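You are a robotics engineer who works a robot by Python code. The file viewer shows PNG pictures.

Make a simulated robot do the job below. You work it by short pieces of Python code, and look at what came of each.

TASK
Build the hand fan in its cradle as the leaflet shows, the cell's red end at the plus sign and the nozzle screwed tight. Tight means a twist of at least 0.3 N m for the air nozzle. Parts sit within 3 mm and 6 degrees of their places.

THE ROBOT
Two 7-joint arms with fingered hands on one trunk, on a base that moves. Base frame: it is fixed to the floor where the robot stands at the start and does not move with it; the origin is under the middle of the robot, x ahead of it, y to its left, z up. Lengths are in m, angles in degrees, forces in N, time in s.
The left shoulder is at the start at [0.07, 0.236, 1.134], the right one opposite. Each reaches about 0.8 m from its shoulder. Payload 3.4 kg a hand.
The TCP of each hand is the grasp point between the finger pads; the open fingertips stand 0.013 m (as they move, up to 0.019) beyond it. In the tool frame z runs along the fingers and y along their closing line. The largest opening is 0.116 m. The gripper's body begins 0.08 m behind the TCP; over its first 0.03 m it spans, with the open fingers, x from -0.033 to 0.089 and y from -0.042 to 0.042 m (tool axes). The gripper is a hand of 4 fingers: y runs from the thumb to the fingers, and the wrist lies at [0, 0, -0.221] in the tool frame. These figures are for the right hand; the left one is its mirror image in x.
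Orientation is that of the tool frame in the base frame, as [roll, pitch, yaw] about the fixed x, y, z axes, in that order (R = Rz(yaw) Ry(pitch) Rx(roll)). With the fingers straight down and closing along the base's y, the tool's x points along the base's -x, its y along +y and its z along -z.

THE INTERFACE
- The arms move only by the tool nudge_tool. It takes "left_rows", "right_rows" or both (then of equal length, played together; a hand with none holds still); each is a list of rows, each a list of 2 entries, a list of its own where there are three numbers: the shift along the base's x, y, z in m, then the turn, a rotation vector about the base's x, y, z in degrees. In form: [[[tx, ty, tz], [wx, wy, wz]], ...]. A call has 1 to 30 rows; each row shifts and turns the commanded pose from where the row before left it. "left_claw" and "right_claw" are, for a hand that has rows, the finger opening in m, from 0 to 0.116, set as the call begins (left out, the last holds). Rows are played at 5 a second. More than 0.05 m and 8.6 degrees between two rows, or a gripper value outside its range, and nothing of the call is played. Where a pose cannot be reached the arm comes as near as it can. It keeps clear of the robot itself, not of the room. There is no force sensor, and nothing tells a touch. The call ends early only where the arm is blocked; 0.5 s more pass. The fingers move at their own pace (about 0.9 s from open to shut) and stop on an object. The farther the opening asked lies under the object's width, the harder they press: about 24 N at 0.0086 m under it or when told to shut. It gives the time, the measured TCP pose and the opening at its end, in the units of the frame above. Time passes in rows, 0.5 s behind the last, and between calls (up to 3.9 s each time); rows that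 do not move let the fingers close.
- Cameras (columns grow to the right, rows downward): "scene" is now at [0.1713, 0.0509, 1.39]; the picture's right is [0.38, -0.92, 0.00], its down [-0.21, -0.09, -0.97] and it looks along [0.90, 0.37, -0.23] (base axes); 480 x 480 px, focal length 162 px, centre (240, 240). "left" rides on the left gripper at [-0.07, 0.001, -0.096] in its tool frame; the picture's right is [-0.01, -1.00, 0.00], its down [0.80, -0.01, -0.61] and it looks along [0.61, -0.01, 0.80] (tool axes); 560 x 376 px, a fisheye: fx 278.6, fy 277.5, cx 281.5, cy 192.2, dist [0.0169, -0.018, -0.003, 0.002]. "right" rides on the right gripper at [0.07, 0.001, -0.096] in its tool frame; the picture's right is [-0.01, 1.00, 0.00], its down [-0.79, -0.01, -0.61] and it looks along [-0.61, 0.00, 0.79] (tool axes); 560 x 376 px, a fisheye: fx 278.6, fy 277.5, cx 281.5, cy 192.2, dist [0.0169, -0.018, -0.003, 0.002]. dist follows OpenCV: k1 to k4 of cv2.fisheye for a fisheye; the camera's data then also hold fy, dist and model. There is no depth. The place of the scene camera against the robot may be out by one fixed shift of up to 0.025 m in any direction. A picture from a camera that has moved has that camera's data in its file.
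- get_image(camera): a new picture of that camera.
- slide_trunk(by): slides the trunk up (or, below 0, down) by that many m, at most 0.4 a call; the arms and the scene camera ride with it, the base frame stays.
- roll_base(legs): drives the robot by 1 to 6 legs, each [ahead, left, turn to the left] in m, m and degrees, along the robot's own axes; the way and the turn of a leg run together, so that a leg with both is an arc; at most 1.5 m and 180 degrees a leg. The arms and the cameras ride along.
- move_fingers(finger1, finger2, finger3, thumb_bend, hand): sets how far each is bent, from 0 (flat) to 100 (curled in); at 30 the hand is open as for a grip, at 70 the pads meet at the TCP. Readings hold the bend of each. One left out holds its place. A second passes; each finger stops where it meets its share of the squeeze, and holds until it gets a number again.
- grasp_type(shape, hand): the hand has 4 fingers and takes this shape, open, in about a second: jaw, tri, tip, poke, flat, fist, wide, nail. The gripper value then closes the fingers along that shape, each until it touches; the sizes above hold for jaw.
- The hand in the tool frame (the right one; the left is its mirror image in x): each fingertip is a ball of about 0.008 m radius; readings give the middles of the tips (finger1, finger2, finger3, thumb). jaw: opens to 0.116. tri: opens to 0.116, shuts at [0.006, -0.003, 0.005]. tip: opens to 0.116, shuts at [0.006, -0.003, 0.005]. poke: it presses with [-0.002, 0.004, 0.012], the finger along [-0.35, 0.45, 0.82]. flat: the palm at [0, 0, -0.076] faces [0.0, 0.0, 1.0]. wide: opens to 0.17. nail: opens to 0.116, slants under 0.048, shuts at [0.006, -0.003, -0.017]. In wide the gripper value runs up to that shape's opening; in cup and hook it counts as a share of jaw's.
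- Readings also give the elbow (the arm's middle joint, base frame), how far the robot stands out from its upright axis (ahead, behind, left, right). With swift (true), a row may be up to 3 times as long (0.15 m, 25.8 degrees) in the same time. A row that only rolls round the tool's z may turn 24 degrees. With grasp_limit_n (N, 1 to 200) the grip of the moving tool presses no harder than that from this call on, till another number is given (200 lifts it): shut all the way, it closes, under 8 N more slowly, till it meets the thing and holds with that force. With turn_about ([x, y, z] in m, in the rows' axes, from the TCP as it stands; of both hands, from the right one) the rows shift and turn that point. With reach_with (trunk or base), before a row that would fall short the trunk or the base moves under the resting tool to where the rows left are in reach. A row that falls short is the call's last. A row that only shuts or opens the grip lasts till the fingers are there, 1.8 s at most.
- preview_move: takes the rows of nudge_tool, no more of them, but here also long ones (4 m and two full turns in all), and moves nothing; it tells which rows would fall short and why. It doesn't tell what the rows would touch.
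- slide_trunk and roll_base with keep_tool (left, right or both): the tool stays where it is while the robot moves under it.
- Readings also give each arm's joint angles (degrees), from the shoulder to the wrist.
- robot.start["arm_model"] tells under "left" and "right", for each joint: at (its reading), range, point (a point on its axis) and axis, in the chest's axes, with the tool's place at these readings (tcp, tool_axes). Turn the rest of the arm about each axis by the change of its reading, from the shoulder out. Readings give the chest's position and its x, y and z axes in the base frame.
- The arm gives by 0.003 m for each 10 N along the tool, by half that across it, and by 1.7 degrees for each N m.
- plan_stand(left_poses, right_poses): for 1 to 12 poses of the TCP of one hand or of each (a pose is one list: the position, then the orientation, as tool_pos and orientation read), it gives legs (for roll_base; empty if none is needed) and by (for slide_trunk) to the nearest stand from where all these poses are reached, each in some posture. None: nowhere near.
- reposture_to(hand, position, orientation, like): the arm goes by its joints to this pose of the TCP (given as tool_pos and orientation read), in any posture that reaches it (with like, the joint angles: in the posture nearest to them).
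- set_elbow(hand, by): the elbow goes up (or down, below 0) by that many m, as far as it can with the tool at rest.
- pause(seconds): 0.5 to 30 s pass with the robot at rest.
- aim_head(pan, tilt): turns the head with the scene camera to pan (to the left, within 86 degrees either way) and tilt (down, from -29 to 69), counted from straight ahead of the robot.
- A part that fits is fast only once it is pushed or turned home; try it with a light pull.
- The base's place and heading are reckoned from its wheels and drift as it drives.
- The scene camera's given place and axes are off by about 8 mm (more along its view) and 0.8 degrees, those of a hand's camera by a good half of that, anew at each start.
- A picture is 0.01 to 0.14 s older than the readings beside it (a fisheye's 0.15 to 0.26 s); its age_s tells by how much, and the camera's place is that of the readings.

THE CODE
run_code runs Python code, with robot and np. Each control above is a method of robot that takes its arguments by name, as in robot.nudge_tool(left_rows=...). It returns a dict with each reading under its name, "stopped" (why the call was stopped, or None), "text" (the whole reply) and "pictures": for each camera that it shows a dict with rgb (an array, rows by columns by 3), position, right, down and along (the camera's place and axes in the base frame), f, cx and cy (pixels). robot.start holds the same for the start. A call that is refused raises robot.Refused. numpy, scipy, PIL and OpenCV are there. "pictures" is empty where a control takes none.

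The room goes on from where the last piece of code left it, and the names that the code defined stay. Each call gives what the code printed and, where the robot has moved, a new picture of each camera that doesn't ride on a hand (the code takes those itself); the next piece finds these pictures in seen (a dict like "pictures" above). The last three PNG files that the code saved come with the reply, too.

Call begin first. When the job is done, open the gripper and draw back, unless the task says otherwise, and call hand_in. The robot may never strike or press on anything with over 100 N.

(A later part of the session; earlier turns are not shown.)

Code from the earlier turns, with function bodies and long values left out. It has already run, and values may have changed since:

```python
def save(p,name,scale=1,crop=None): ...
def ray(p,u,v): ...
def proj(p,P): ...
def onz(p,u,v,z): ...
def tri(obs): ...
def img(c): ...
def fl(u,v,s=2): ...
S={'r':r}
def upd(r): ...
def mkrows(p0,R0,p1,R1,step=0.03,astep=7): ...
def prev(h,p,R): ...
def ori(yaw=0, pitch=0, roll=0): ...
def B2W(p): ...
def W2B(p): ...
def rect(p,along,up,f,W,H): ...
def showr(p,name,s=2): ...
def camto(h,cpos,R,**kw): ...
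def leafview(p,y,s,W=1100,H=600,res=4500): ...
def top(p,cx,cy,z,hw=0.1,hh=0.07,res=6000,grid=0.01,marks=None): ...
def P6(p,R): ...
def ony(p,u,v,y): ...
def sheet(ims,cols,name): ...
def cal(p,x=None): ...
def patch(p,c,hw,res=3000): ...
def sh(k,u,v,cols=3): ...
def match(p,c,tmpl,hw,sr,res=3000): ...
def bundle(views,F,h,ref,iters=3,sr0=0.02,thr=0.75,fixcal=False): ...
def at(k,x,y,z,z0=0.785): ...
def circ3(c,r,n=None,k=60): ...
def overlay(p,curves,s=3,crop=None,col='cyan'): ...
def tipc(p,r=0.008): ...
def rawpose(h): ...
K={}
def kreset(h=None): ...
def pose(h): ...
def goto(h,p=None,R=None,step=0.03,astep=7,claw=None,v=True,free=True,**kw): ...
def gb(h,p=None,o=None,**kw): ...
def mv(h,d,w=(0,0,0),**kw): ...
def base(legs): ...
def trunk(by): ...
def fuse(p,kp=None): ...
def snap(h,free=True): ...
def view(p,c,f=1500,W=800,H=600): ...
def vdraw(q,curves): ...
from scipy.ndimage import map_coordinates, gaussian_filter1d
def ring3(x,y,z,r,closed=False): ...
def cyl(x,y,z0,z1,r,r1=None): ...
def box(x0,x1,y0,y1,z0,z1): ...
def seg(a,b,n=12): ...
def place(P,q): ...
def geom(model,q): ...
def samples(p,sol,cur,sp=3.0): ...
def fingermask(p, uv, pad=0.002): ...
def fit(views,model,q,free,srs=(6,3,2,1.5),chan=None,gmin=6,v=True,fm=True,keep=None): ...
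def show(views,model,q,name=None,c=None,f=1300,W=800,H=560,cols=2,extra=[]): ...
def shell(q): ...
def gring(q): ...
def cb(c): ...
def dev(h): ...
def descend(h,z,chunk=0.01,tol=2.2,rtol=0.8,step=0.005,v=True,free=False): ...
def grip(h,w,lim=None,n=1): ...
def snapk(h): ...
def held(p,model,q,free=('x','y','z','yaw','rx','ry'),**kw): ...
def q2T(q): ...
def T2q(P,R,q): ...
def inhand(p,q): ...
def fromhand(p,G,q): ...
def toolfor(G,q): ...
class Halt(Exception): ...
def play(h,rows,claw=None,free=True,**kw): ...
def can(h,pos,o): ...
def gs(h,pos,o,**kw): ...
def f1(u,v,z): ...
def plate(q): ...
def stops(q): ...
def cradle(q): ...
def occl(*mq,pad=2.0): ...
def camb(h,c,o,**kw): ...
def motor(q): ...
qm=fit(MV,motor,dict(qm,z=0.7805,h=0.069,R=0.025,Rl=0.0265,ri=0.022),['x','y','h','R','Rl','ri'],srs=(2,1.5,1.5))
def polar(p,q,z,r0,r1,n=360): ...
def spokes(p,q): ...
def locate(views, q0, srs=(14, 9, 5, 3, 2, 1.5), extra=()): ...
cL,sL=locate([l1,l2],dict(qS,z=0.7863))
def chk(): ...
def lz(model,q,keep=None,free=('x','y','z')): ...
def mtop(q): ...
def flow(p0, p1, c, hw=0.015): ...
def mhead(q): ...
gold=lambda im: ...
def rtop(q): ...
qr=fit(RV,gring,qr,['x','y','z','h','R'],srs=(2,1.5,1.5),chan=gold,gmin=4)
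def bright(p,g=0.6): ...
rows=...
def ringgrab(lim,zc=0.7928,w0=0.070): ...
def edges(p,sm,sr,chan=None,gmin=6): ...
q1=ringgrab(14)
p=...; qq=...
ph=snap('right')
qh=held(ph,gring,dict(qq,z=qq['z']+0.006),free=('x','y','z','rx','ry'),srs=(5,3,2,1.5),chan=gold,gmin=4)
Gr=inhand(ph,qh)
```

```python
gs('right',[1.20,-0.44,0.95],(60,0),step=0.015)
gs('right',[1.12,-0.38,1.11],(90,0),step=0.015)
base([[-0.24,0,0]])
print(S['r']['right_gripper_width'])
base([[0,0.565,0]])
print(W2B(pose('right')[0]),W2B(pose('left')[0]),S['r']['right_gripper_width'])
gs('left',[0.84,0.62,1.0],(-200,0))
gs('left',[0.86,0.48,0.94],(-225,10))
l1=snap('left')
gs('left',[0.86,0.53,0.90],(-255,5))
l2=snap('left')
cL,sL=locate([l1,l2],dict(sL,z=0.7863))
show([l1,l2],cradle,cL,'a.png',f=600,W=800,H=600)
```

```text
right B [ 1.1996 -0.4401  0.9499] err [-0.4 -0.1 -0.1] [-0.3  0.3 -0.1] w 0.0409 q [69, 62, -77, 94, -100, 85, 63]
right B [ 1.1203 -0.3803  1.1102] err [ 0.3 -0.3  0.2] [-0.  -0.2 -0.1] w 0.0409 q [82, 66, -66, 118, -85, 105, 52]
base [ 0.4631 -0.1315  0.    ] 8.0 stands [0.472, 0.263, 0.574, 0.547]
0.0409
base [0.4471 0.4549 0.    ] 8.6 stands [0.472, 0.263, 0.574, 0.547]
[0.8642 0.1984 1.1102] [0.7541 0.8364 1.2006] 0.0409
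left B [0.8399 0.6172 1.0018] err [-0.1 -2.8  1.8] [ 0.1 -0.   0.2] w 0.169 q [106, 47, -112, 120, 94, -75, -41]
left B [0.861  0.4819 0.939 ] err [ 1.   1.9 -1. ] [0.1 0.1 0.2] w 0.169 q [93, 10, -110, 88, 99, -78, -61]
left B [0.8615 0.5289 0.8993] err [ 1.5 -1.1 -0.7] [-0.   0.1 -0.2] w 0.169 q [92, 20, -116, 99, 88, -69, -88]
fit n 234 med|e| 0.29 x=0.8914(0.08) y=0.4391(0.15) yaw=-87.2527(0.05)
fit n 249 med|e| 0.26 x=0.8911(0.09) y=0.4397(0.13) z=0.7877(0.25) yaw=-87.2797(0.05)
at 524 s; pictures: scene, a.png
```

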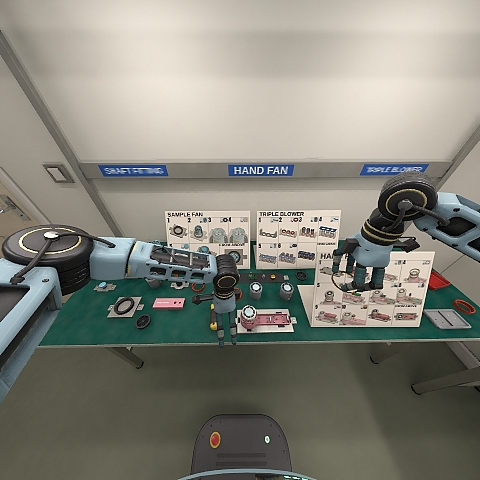

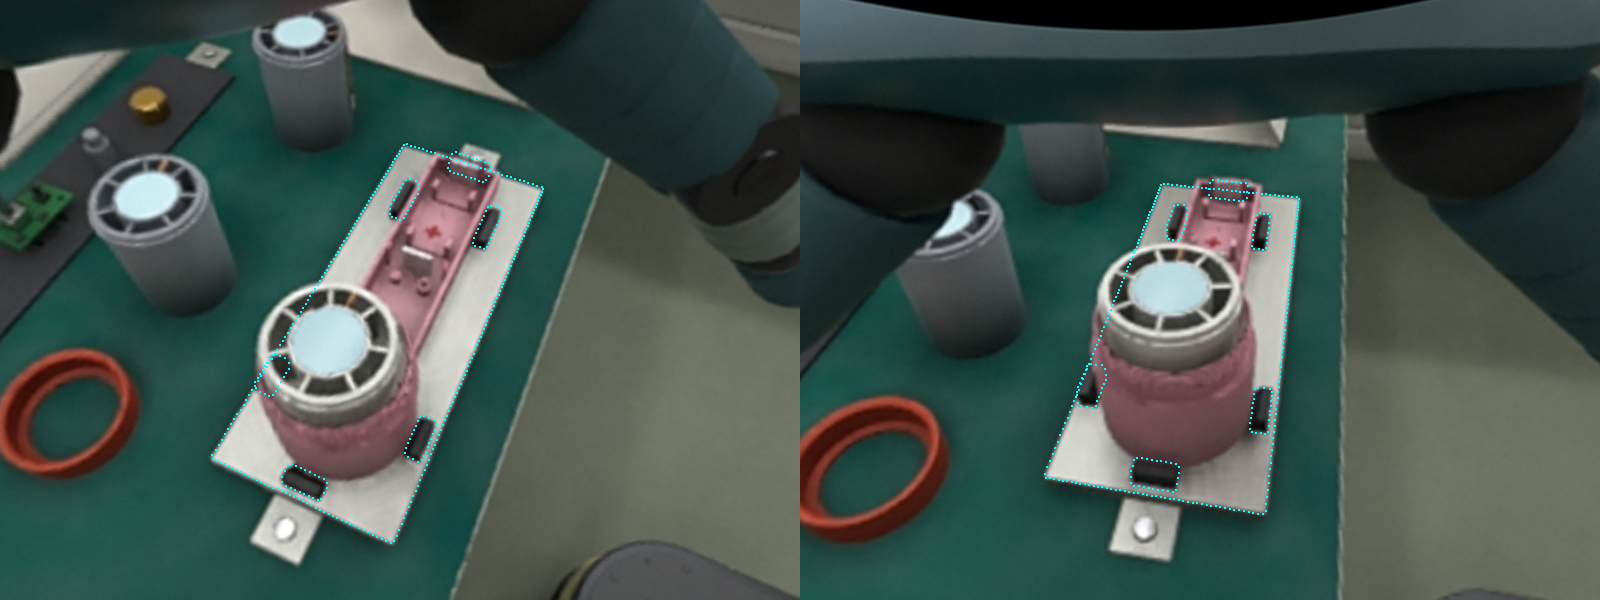

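```python
gs('left',[0.80,0.57,0.89],(-225,-5))
sR=dict(sL,z=0.7885)
gs('right',[0.87,0.33,1.06],(90,0),step=0.015)
tR=ori(92.7,0); tp=B2W([sR['x'],sR['y'],0.870])-tR.apply(Gr[0])
gs('right',W2B(tp)+[0,0,0.04],tR,step=0.015)
gs('right',W2B(tp),tR,step=0.008)
pink=lambda im: im[...,0]-im[...,1]
def rchk(v=True):
    pa=snap('right'); qa=held(pa,gring,fromhand(pa,Gr,qr),free=('x','y','z'),srs=(3,2,1.5),chan=gold,gmin=4,v=v)
    m=fit([pa],mhead,dict(qm,x=sR['x'],y=sR['y'],z=0.7912),['x','y','z'],srs=(4,2,1.5),v=v)
    return pa,qa,m
pa,qa,m=rchk()
s1=fit([pa],shell,sR,['x','y','z'],srs=(3,2,1.5),keep=occl((motor,m)),chan=pink,gmin=5)
pl=snap('left')
ql=fit([pl],gring,dict(qa,z=qa['z']-0.002),['x','y','z'],srs=(3,2,1.5),chan=gold,gmin=4)
sl=fit([pl],shell,sL,['x','y','z'],srs=(3,2,1.5),keep=occl((motor,m)),chan=pink,gmin=5)
sheet(show([pa],mhead,m,f=650,W=800,H=700)+show([pl],gring,ql,f=1300,W=800,H=700),2,'a.png')
```

```text
left B [0.7995 0.5705 0.8931] err [-0.5  0.5  3.1] [ 0.1 -0.1  0.1] w 0.169 q [93, 39, -121, 123, 71, -60, -48]
right B [0.8719 0.3298 1.0607] err [ 1.9 -0.2  0.7] [ 0.3 -0.2 -0.1] w 0.0409 q [79, 43, -72, 114, -93, 102, 71]
right B [0.8906 0.441  0.9238] err [-1.2  0.7 -2.8] [-0.1  0.1  0.1] w 0.0409 q [70, 21, -85, 93, -108, 88, 71]
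right B [0.8918 0.4407 0.8864] err [-0.1  0.4 -0.2] [ 0.  -0.   0.1] w 0.0409 q [67, 20, -88, 90, -111, 84, 70]
fit n 51 med|e| 0.49 x=0.8912(0.09) y=0.4400(0.10) z=0.8695(0.20)
fit n 138 med|e| 0.37 x=0.8906(0.06) y=0.4391(0.10) z=0.7906(0.19)
fit n 64 med|e| 0.16 x=0.8902(0.05) y=0.4394(0.16) z=0.7876(0.48)
fit n 40 med|e| 0.3 x=0.8958(0.85) y=0.4332(1.07) z=0.8652(0.73)
fit n 76 med|e| 0.3 x=0.8930(0.56) y=0.4359(0.64) z=0.7860(0.76)
at 534 s; pictures: scene, a.png
```

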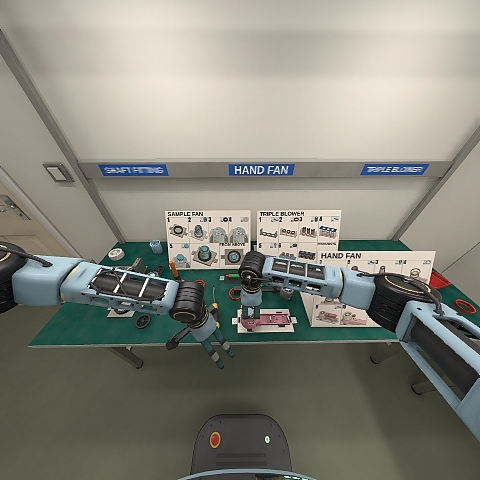

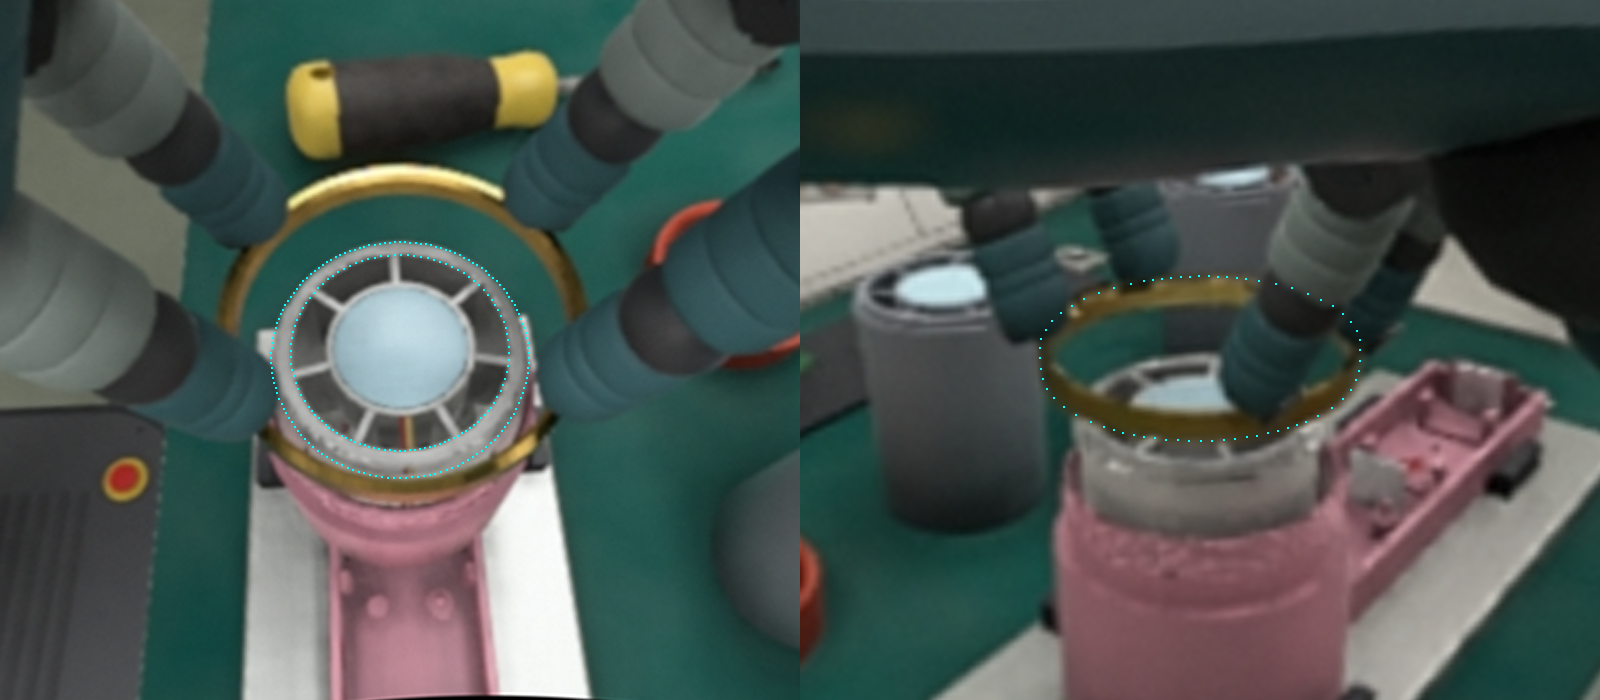

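```python
mv('right',[-1.0,-1.2,0])
descend('right',0.8660,chunk=0.007,step=0.002)
pa,qa,m=rchk()
s1=fit([pa],shell,dict(sR,z=0.788),['x','y'],srs=(3,2,1.5),keep=occl((motor,m)),chan=pink,gmin=5)
pl=snap('left')
ql=fit([pl],gring,dict(qa,z=qa['z']-0.002),['x','z'],srs=(3,2,1.5),chan=gold,gmin=4)
sl=fit([pl],shell,dict(sL,y=qa['y']),['x','z'],srs=(3,2,1.5),keep=occl((motor,m),(gring,ql)),chan=pink,gmin=5)
sheet(show([pa],gring,qa,f=650,W=800,H=700)+[view(pl,[sR['x'],sR['y'],0.845],1700,800,700)['rgb']],2,'a.png')
```

```text
right B [0.8906 0.4395 0.8867] err [-0.2  0.3  0.2] [ 0.  -0.   0.1] w 0.0409 q [67, 20, -88, 90, -111, 84, 70]
  z 0.8796 dev [-0.4 -1.3 -0.2] [ 0. -0.  0.] w 0.0409
  z 0.8726 dev [ 0.9  0.3 -0.7] [ 0. -0.  0.] w 0.0409
  z 0.8660 dev [0.9 0.1 0.1] [ 0. -0.  0.] w 0.0412
fit n 48 med|e| 0.39 x=0.8903(0.13) y=0.4389(0.12) z=0.8490(0.20)
fit n 152 med|e| 0.28 x=0.8908(0.04) y=0.4389(0.07) z=0.7918(0.13)
fit n 58 med|e| 0.11 x=0.8907(0.04) y=0.4394(0.16)
fit n 17 med|e| 0.49 x=0.8883(0.46) z=0.8495(0.50)
fit n 64 med|e| 0.44 x=0.8903(0.24) z=0.7899(0.32)
at 539 s; pictures: scene, a.png
```

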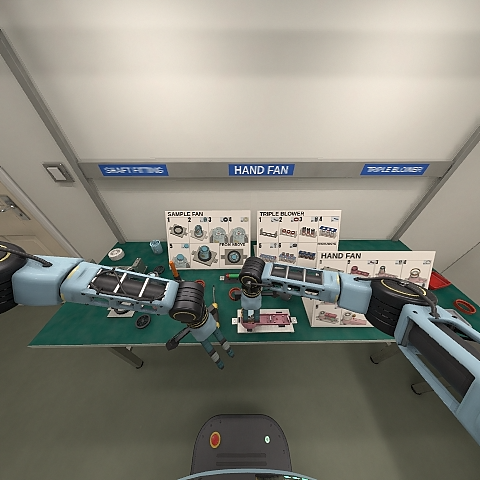

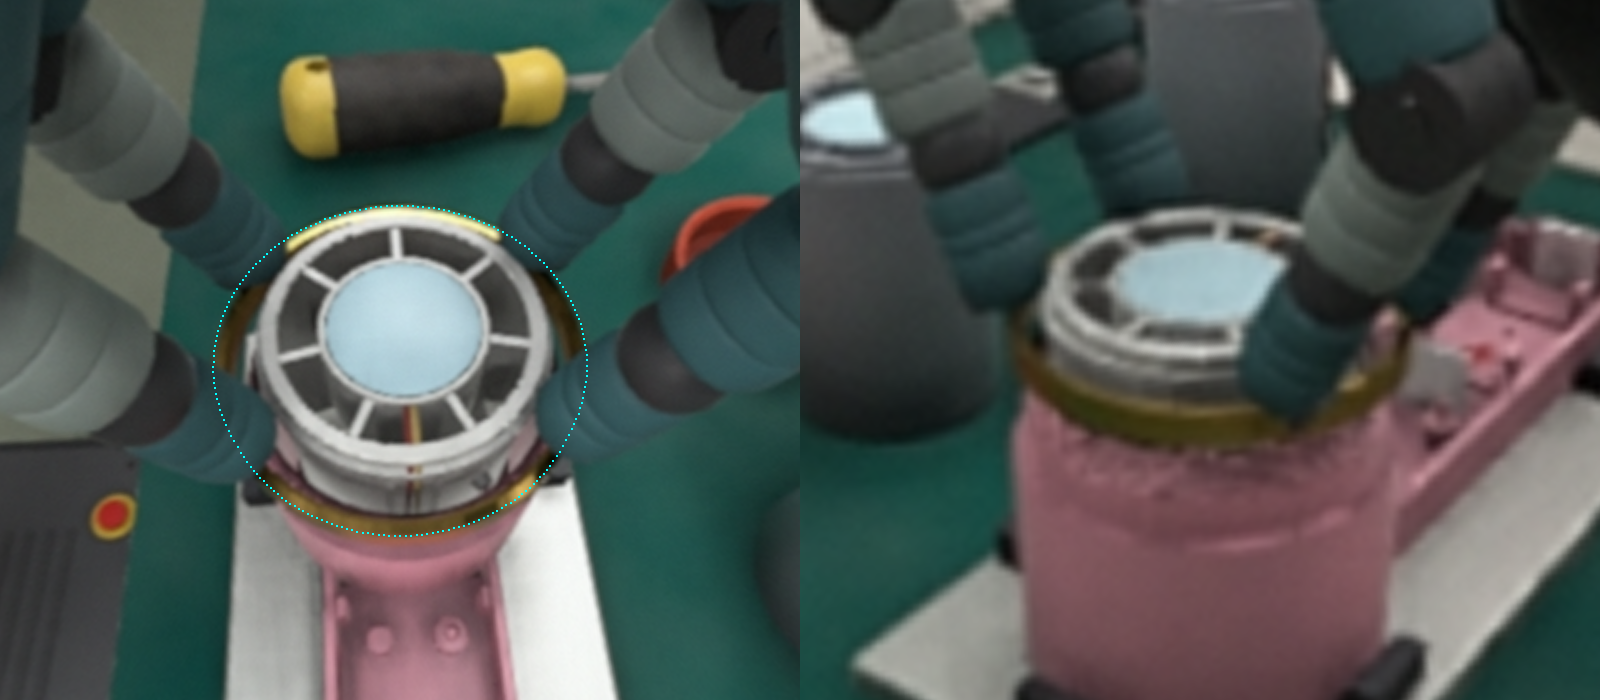

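```python
mv('right',[0.3,0,0],v=False)
ims=[]
for z in [0.8635,0.8615,0.8595,0.858]:
    ok=descend('right',z,step=0.001,tol=2.5)
    pa=snapk('right'); qa=held(pa,gring,fromhand(pa,Gr,qr),free=('x','y','z'),srs=(3,2,1.5),chan=gold,gmin=4,v=False)
    m=fit([pa],mhead,dict(qm,x=sR['x'],y=sR['y'],z=0.7912),['x','y','z'],srs=(4,2,1.5),v=False)
    print(z,'ring',inhand(pa,qa)[0],'motor',[round(m[k],4) for k in 'xyz'])
    pl=snap('left'); ims.append(view(pl,[sR['x'],sR['y'],0.845],1700,700,450)['rgb'])
    if not ok: break
sheet(ims,2,'a.png')
```

```text
z 0.8635 dev [ 1.   0.  -0.3] [ 0. -0.  0.] w 0.0409
0.8635 ring [0.0004 0.0005 0.0165] motor [np.float64(0.8904), np.float64(0.4384), np.float64(0.7916)]
  z 0.8615 dev [ 1.5 -0.   0.6] [ 0. -0.  0.] w 0.0408
0.8615 ring [0.0004 0.0006 0.0165] motor [np.float64(0.8905), np.float64(0.4418), np.float64(0.7871)]
  z 0.8595 dev [ 1.1 -0.7  0.2] [ 0. -0.  0.] w 0.0408
0.8595 ring [0.0008 0.0005 0.015 ] motor [np.float64(0.8902), np.float64(0.4398), np.float64(0.7919)]
  z 0.8580 dev [ 0.7 -1.8  1.4] [ 0.1 -0.1  0.1] w 0.0408
0.858 ring [0.0002 0.0007 0.0179] motor [np.float64(0.8904), np.float64(0.4398), np.float64(0.7915)]
at 546 s; pictures: scene, a.png
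```

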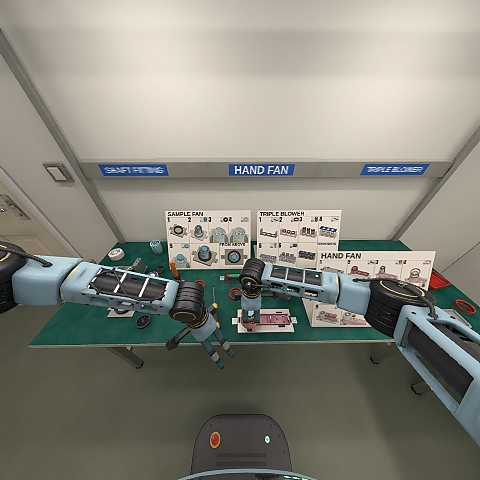

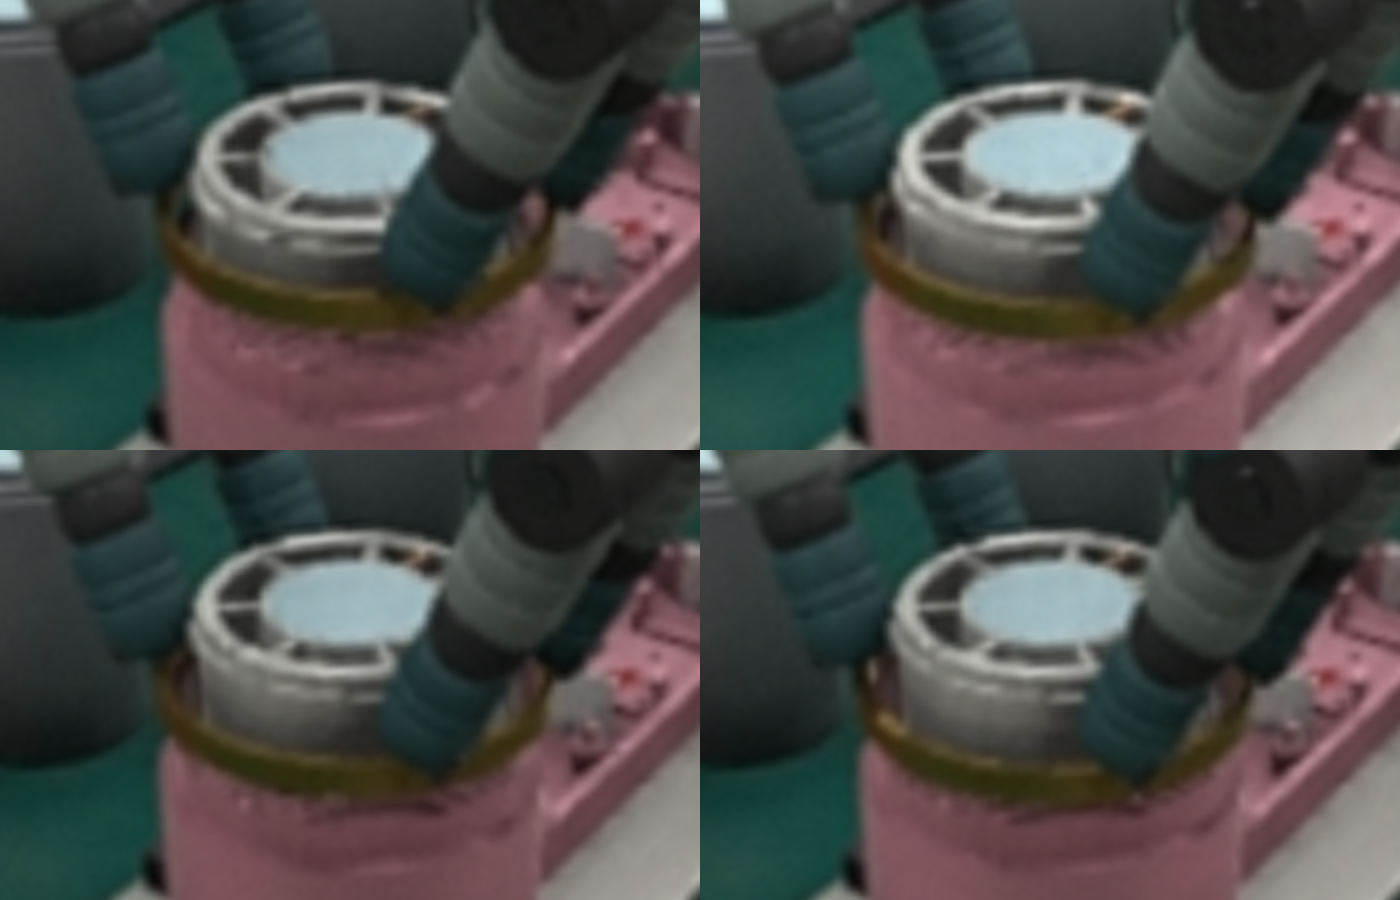

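```python
grip('right',0.066,n=2)
pa=snap('right');pl=snap('left')
sheet([view(pa,[sR['x'],sR['y'],0.845],800,700,600)['rgb'],view(pl,[sR['x'],sR['y'],0.835],1700,700,600)['rgb']],2,'a.png')
```

```text
grip 0.0651 [[0.0189, 0.0415, 0.0045], [-0.0189, 0.0409, 0.004], [-0.0198, -0.0412, 0.0037], [0.0177, -0.0403, 0.0046]] dev [ 0.8 -0.5  0.7] [ 0.  -0.1  0.1]
at 548 s; pictures: scene, a.png
```

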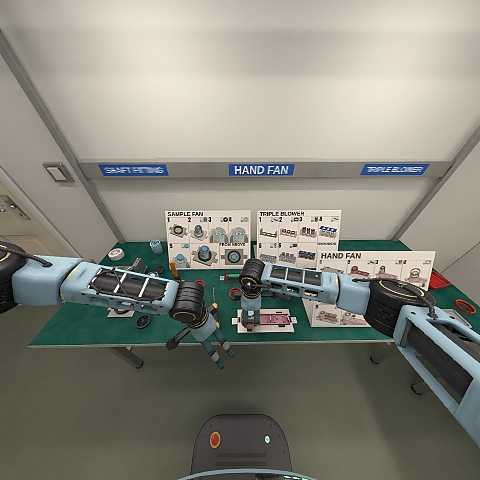

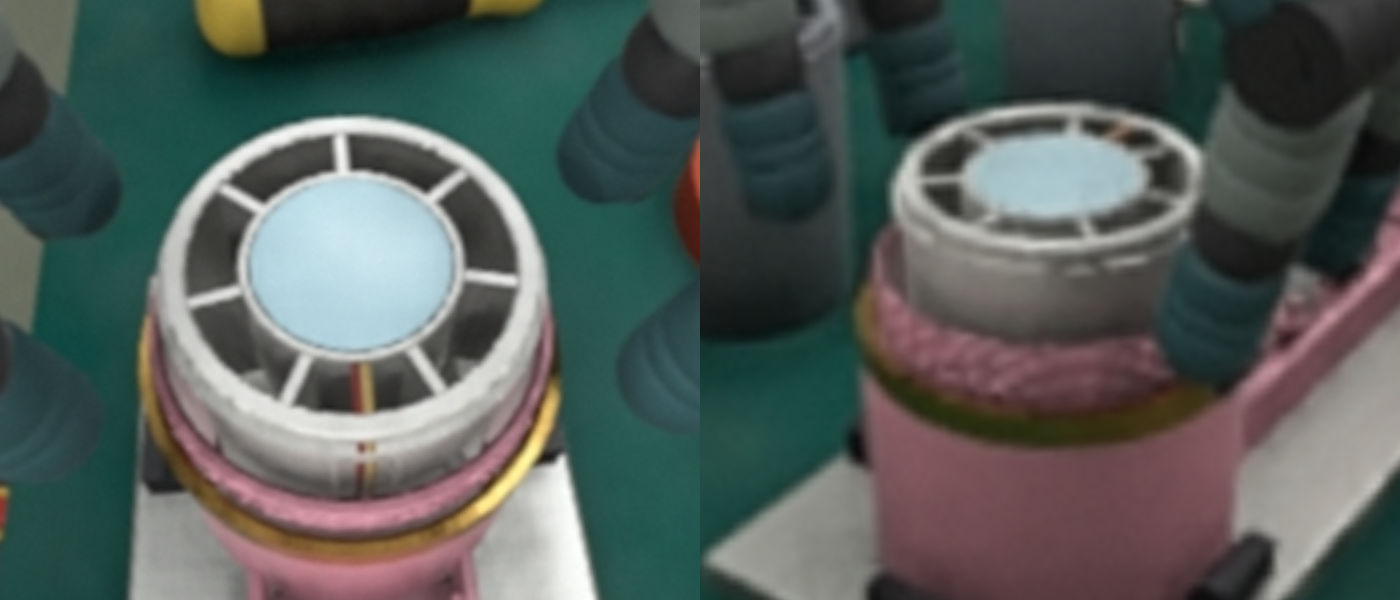

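```python
grip('right',0.10,n=2)
mv('right',[0,0,35],step=0.008)
pl=snap('left')
gs('left',[0.80,0.65,0.98],(-200,-5))
upd(robot.grasp_type(shape='wide',hand='right'))
AV=[]
for pos,o in [([0.90,0.40,0.90],(92,0)),([0.92,0.42,0.90],(150,0)),([0.90,0.46,0.90],(215,0)),([0.89,0.42,0.90],(100,-15)),([0.87,0.42,0.90],(45,0)),([0.85,0.44,0.89],(0,0))]:
    if not can('right',pos,o): continue
    gb('right',pos,o); AV.append(snap('right'))
qM=fit(AV,mhead,dict(qm,x=sR['x'],y=sR['y'],z=0.7912),['x','y','z'],srs=(3,2,1.5))
sA=fit(AV,shell,sR,['x','y','z','yaw'],srs=(3,2,1.5),keep=occl((motor,qM)),chan=pink,gmin=5)
print([spokes(p,qM) for p in AV])
def asm(q):
    return [cyl(0,0,0,0.0405,0.0332)],[ring3(0,0,0.0455,0.0335,True),ring3(0,0,0.0562,0.0303,True)]
show(AV,asm,sA,'a.png',f=750,W=600,H=500,cols=3,c=[sA['x'],sA['y'],0.835])
```

```text
grip 0.0992 [[0.0188, 0.0567, 0.0049], [-0.0188, 0.0561, 0.0056], [-0.0189, -0.0584, 0.0037], [0.0183, -0.0575, 0.0049]] dev [ 0.8 -0.5  0.7] [ 0.  -0.1  0.1]
right B [0.8901 0.4386 0.8916] err [-1.1 -0.7 -1.4] [ 0.  -0.1  0. ] w 0.0992 q [68, 20, -87, 91, -111, 85, 70]
left B [0.8018 0.6508 0.9816] err [1.8 0.8 1.6] [ 0.1  0.3 -0.3] w 0.169 q [107, 60, -118, 134, 83, -71, -39]
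right B [0.8998 0.3993 0.8992] err [-0.2 -0.7 -0.8] [ 0.2 -0.2 -0.1] w 0.1702 q [68, 27, -86, 95, -109, 84, 68]
right B [0.9199 0.4195 0.8995] err [-0.1 -0.5 -0.5] [-0.2  0.1 -0.1] w 0.1702 q [72, 21, -90, 86, -105, 82, 8]
right B [0.9    0.4571 0.9   ] err [ 0.  -2.9  0. ] [-0.1  0.  -0.1] w 0.1702 q [75, 16, -95, 86, -103, 80, -51]
right B [0.8901 0.4216 0.8988] err [ 0.1  1.6 -1.2] [ 0.  -0.1 -0.2] w 0.1702 q [69, 13, -90, 87, -115, 98, 66]
right B [0.8689 0.4194 0.9012] err [-1.1 -0.6  1.2] [-0.2 -0.1  0.2] w 0.1702 q [59, 24, -78, 99, -117, 92, 118]
right B [0.8505 0.4399 0.89  ] err [ 0.5 -0.1  0. ] [-0.1  0.2  0.2] w 0.1702 q [53, 21, -74, 100, -123, 96, 164]
fit n 634 med|e| 0.53 x=0.8920(0.04) y=0.4380(0.04) z=0.7900(0.05)
fit n 744 med|e| 0.52 x=0.8916(0.06) y=0.4383(0.09) z=0.7883(0.09) yaw=-87.3948(0.04)
[(np.float64(41.30289468794723), np.int64(272)), (np.float64(40.970935315718194), np.int64(273)), (np.float64(41.49246252765267), np.int64(273)), (np.float64(41.239192460740085), np.int64(274)), (np.float64(41.177870829380595), np.int64(272)), (np.float64(41.378107756663304), np.int64(272))]
at 572 s; pictures: scene, a.png
```

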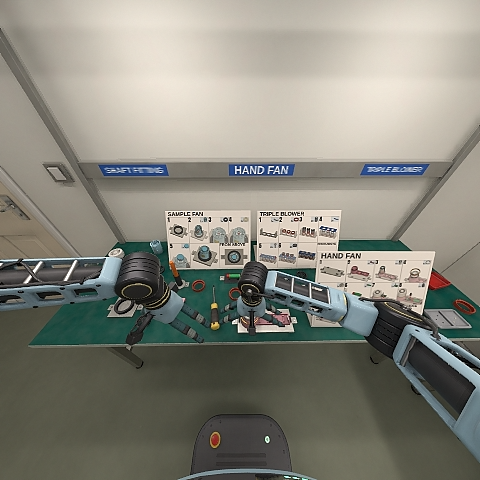

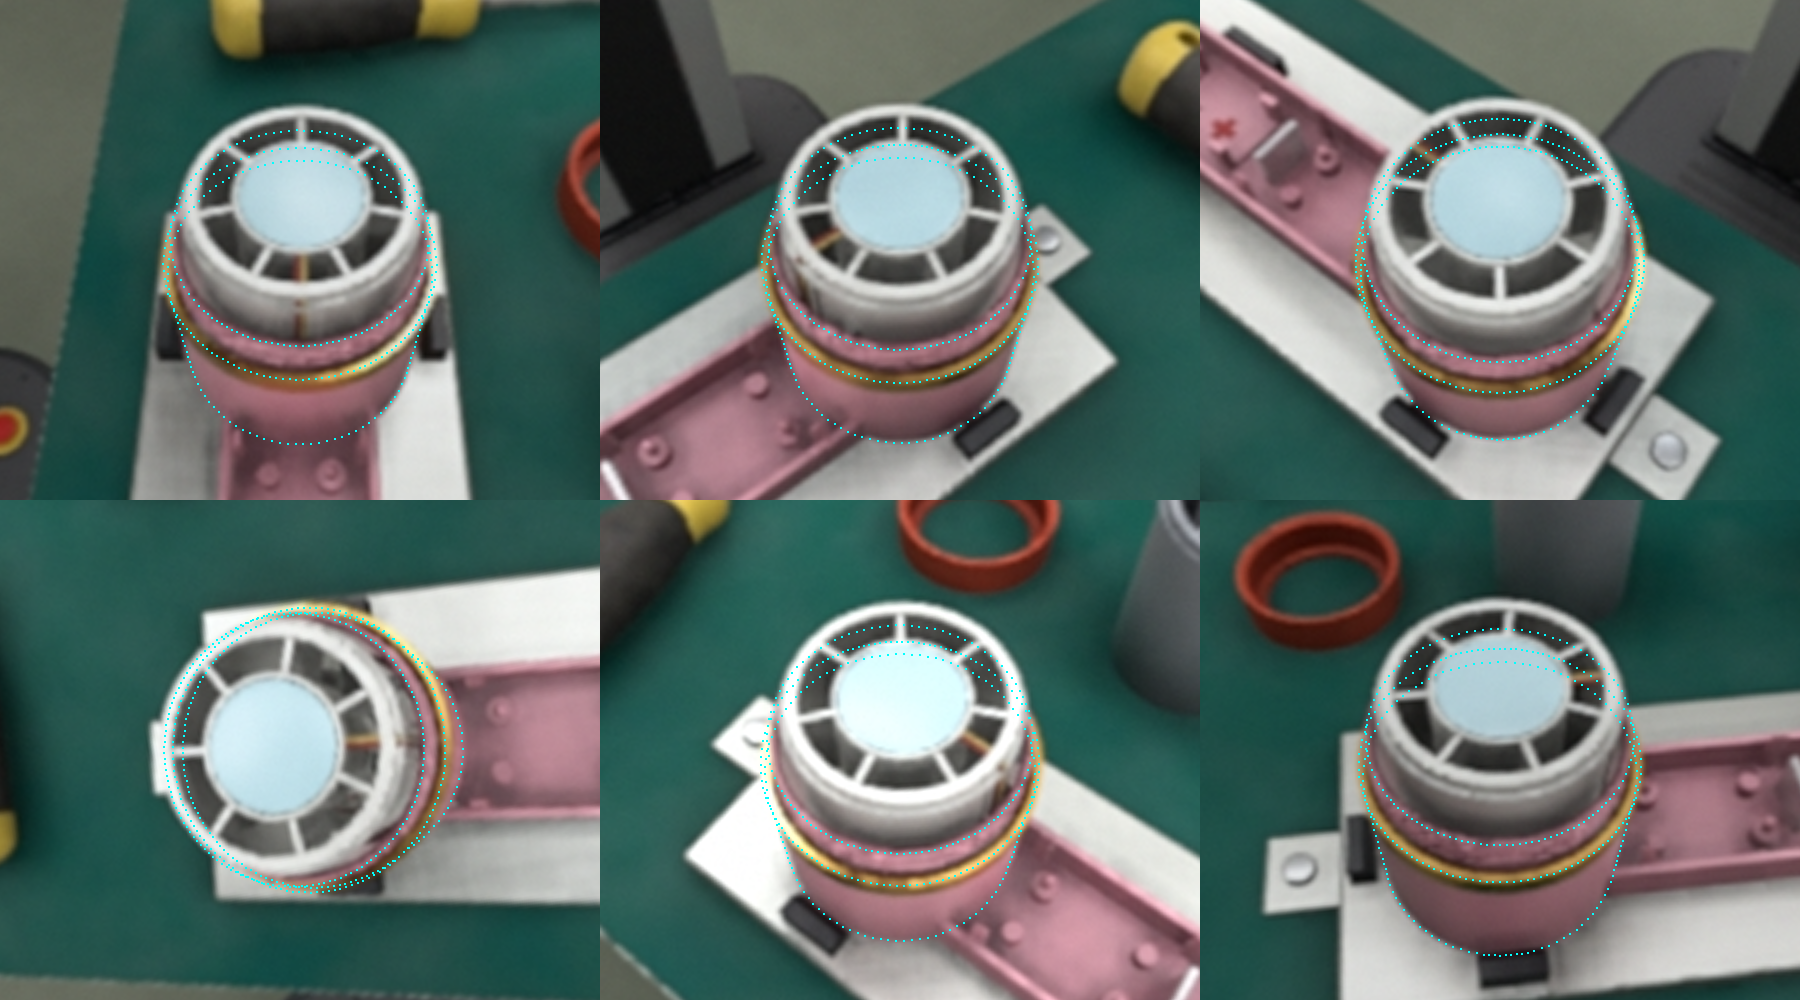

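```python
gs('right',[0.86,0.40,0.97],(20,0))
gs('right',[0.78,0.22,1.20],(30,0))
gs('left',[0.80,0.72,1.15],(-200,0))
r=base([[0,0.34,0]])
print(W2B(pose('right')[0]),W2B(pose('left')[0]))
p=snap('left'); showr(p,'a.png')
sc=img('scene'); save(sc,'b.png',2)
```

```text
right B [0.8595 0.3981 0.9708] err [-0.5 -1.9  0.8] [ 0.2 -0.2 -0.2] w 0.1702 q [60, 29, -68, 109, -112, 102, 145]
right B [0.7798 0.22   1.2005] err [-0.2  0.   0.5] [ 0.   0.  -0.2] w 0.1702 q [101, 68, -64, 127, -63, 114, 128]
left B [0.8006 0.7214 1.1497] err [ 0.6  1.4 -0.3] [-0.2 -0.2  0.1] w 0.169 q [124, 71, -102, 125, 110, -99, -56]
base [0.4343 0.7896 0.    ] 9.1 stands [0.427, 0.263, 0.553, 0.55]
[0.769  0.5596 1.2002] [0.7881 1.0638 1.1496]
at 582 s; pictures: scene, a.png, b.png
```

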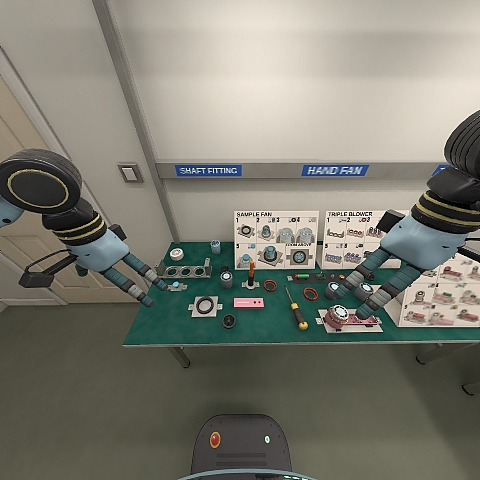

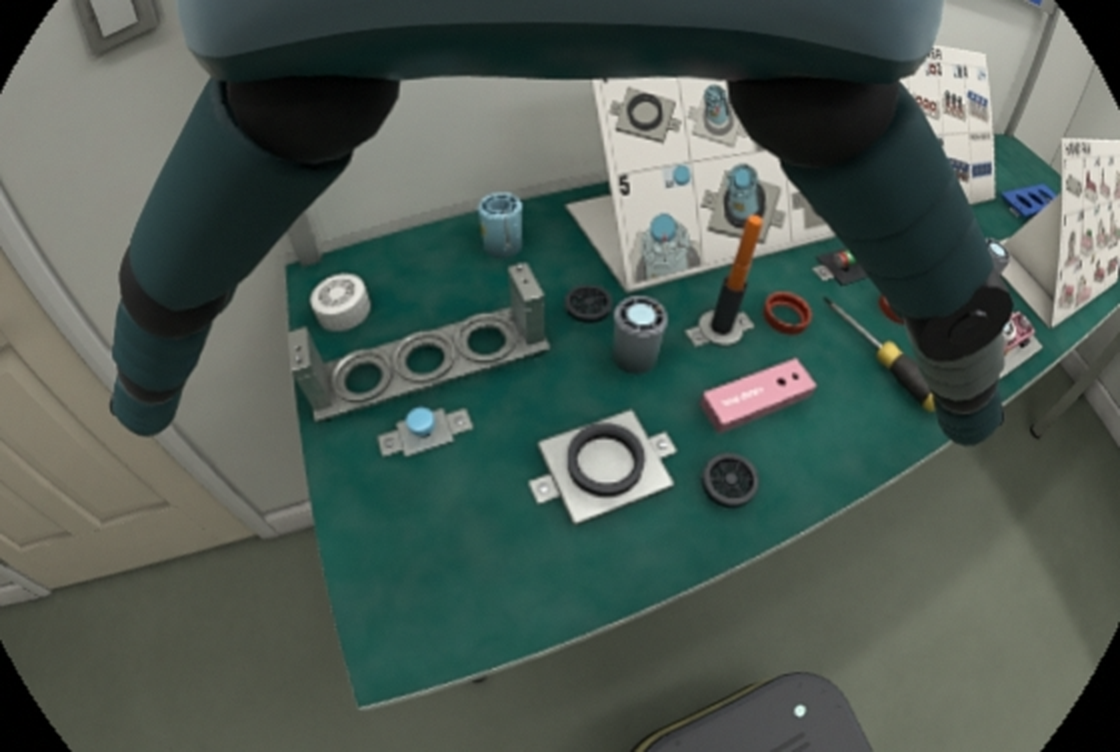

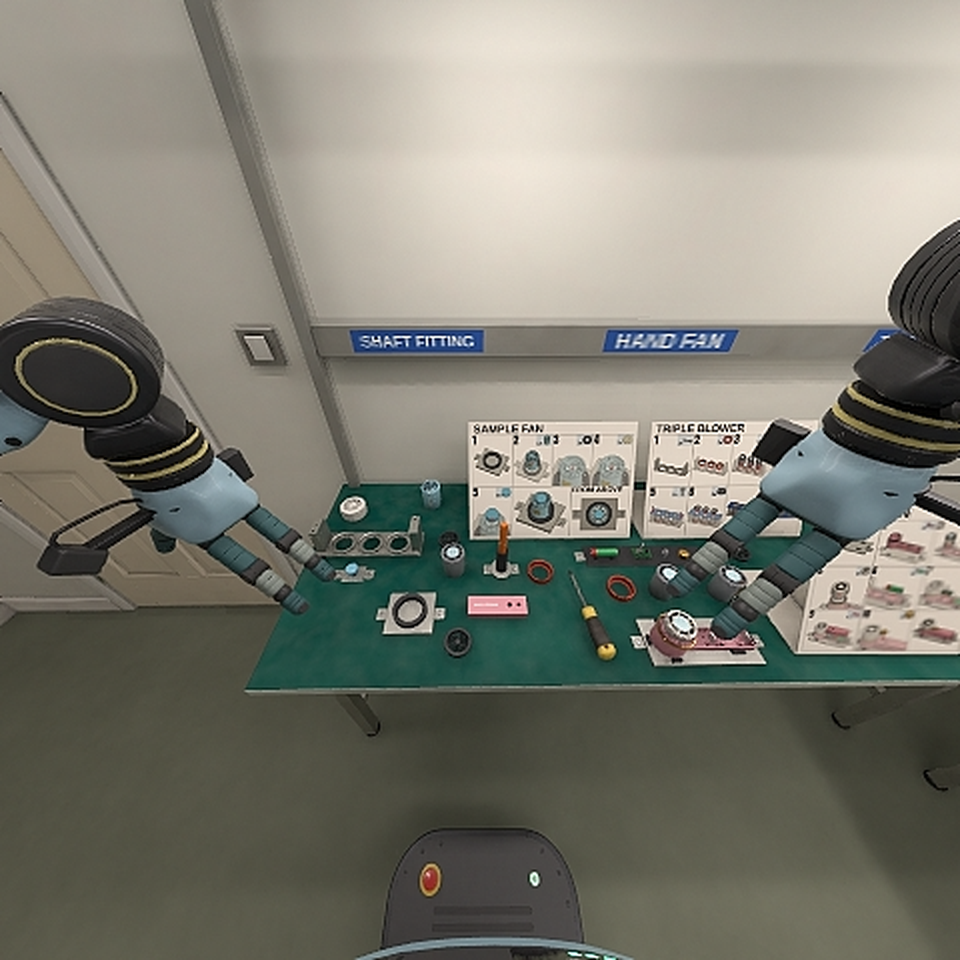

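```python
print('leg',W2B(onz(sc,374/2,733/2,0)),W2B(onz(p,*fl(480,676),0)))
n0=W2B(onz(p,*fl(339,293),0.815)); print('nozzle',n0,'post',W2B(onz(p,*fl(308,262),0.78)),'corner',W2B(onz(p,*fl(287,265),0.78)))
print('frame posts',W2B(tri([(p,*fl(301,348)),(sc,315/2,527/2)])[0]),W2B(tri([(p,*fl(526,280)),(sc,414/2,525/2)])[0]))
r=base([[0.27,0,0]])
print(W2B(pose('right')[0]),W2B(pose('left')[0]))
NVw=[]
for pos,o in [([n0[0]-0.05,n0[1],0.95],(-180,0)),([n0[0],n0[1]-0.03,0.91],(-120,0)),([n0[0],n0[1]-0.02,0.90],(-70,10))]:
    if not can('left',pos,o): continue
    gb('left',pos,o); NVw.append(snap('left'))
sheet([p['rgb'][::-1,::-1] for p in NVw],3,'a.png')
```

```text
leg [0.8915 1.1921 0.    ] [0.8824 1.1983 0.    ]
nozzle [1.216 1.181 0.815] post [1.3361 1.2287 0.78  ] corner [1.343  1.2598 0.78  ]
frame posts [1.1108 1.2189 0.8543] [1.1267 0.98   0.8527]
base [0.7048 0.8011 0.    ] 9.1 stands [0.426, 0.263, 0.553, 0.55]
[1.0352 0.5688 1.2   ] [1.0541 1.0711 1.1488]
left B [1.1679 1.1815 0.9514] err [1.9 0.4 1.4] [-0.1 -0.  -0. ] w 0.169 q [98, 65, -114, 94, 92, -73, -64]
left B [1.2155 1.1504 0.909 ] err [-0.5 -0.6 -1. ] [-0.2  0.1 -0. ] w 0.169 q [91, 51, -115, 79, 95, -66, -5]
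left B [1.216  1.1613 0.8993] err [-0.   0.2 -0.7] [-0.   0.1 -0. ] w 0.169 q [87, 56, -112, 77, 103, -60, 34]
at 594 s; pictures: scene, a.png
```

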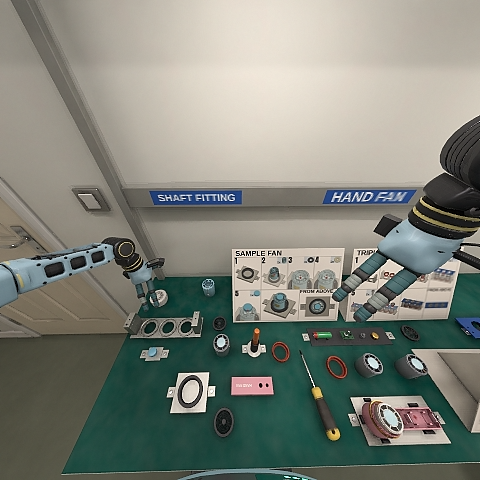

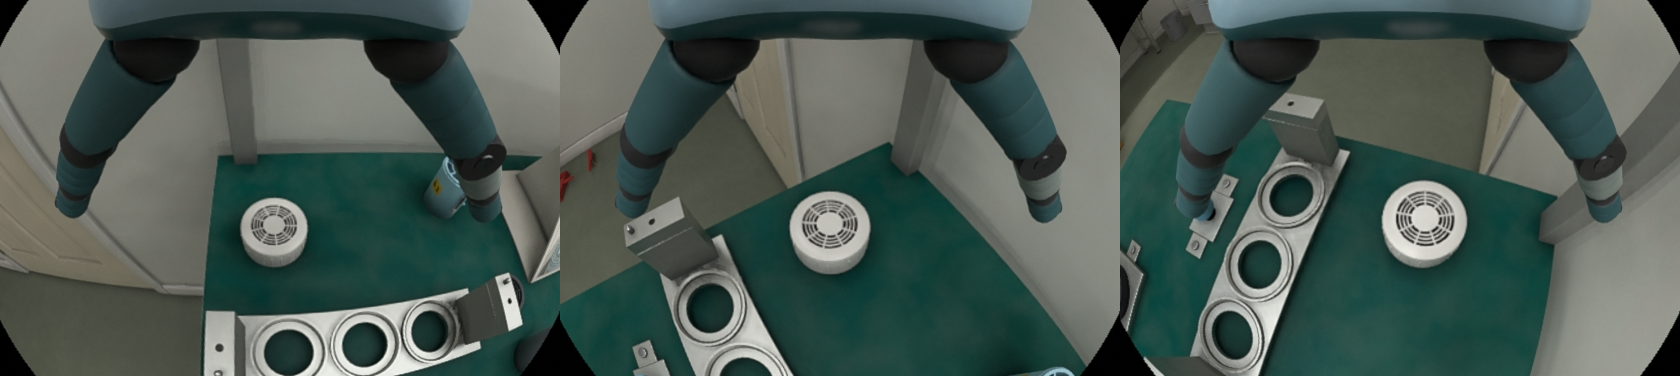

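```python
def nozzle(q): return [np.vstack([cyl(0,0,0,q['h']-q['ch'],q['R']),ring3(0,0,q['h'],q['R']-q['ch'])])],[]
white=lambda im: im[...,0]
n1=W2B(onz(NVw[1],*sh(1,830,220),0.815)); print(n1)
qn=fit(NVw,nozzle,dict(x=n1[0],y=n1[1],z=0.780,h=0.036,ch=0.003,R=0.0335),['x','y','h','R'],srs=(10,6,3,2,1.5),chan=white,gmin=5)
upd(robot.grasp_type(shape='jaw',hand='left'))
gs('left',[qn['x'],qn['y'],0.90],(-130,0))
gs('left',[qn['x'],qn['y'],0.86],(-180,0),claw=0.086,step=0.01)
NVw.append(snap('left'))
qn=fit(NVw,nozzle,qn,['x','y','z','h','R','ch'],srs=(3,2,1.5),chan=white,gmin=5)
show(NVw,nozzle,qn,'a.png',f=1100,W=700,H=600)
```

```text
[1.2284 1.1862 0.815 ]
fit n 166 med|e| 0.2 x=1.2277(0.08) y=1.1863(0.09) h=0.0312(0.30) R=0.0335(0.08)
left B [1.2262 1.1861 0.9006] err [-1.5 -0.2  0.6] [-0.2  0.1  0.1] w 0.1158 q [87, 50, -111, 70, 96, -66, -23]
left B [1.2268 1.1862 0.8595] err [-0.9 -0.1 -0.5] [-0.2  0.1 -0.4] w 0.0854 q [82, 48, -110, 66, 96, -63, -74]
fit n 274 med|e| 0.22 x=1.2277(0.07) y=1.1858(0.05) z=0.7800(0.45) h=0.0318(17.68) R=0.0332(0.07) ch=0.0024(17.68)
at 599 s; pictures: scene, a.png
```

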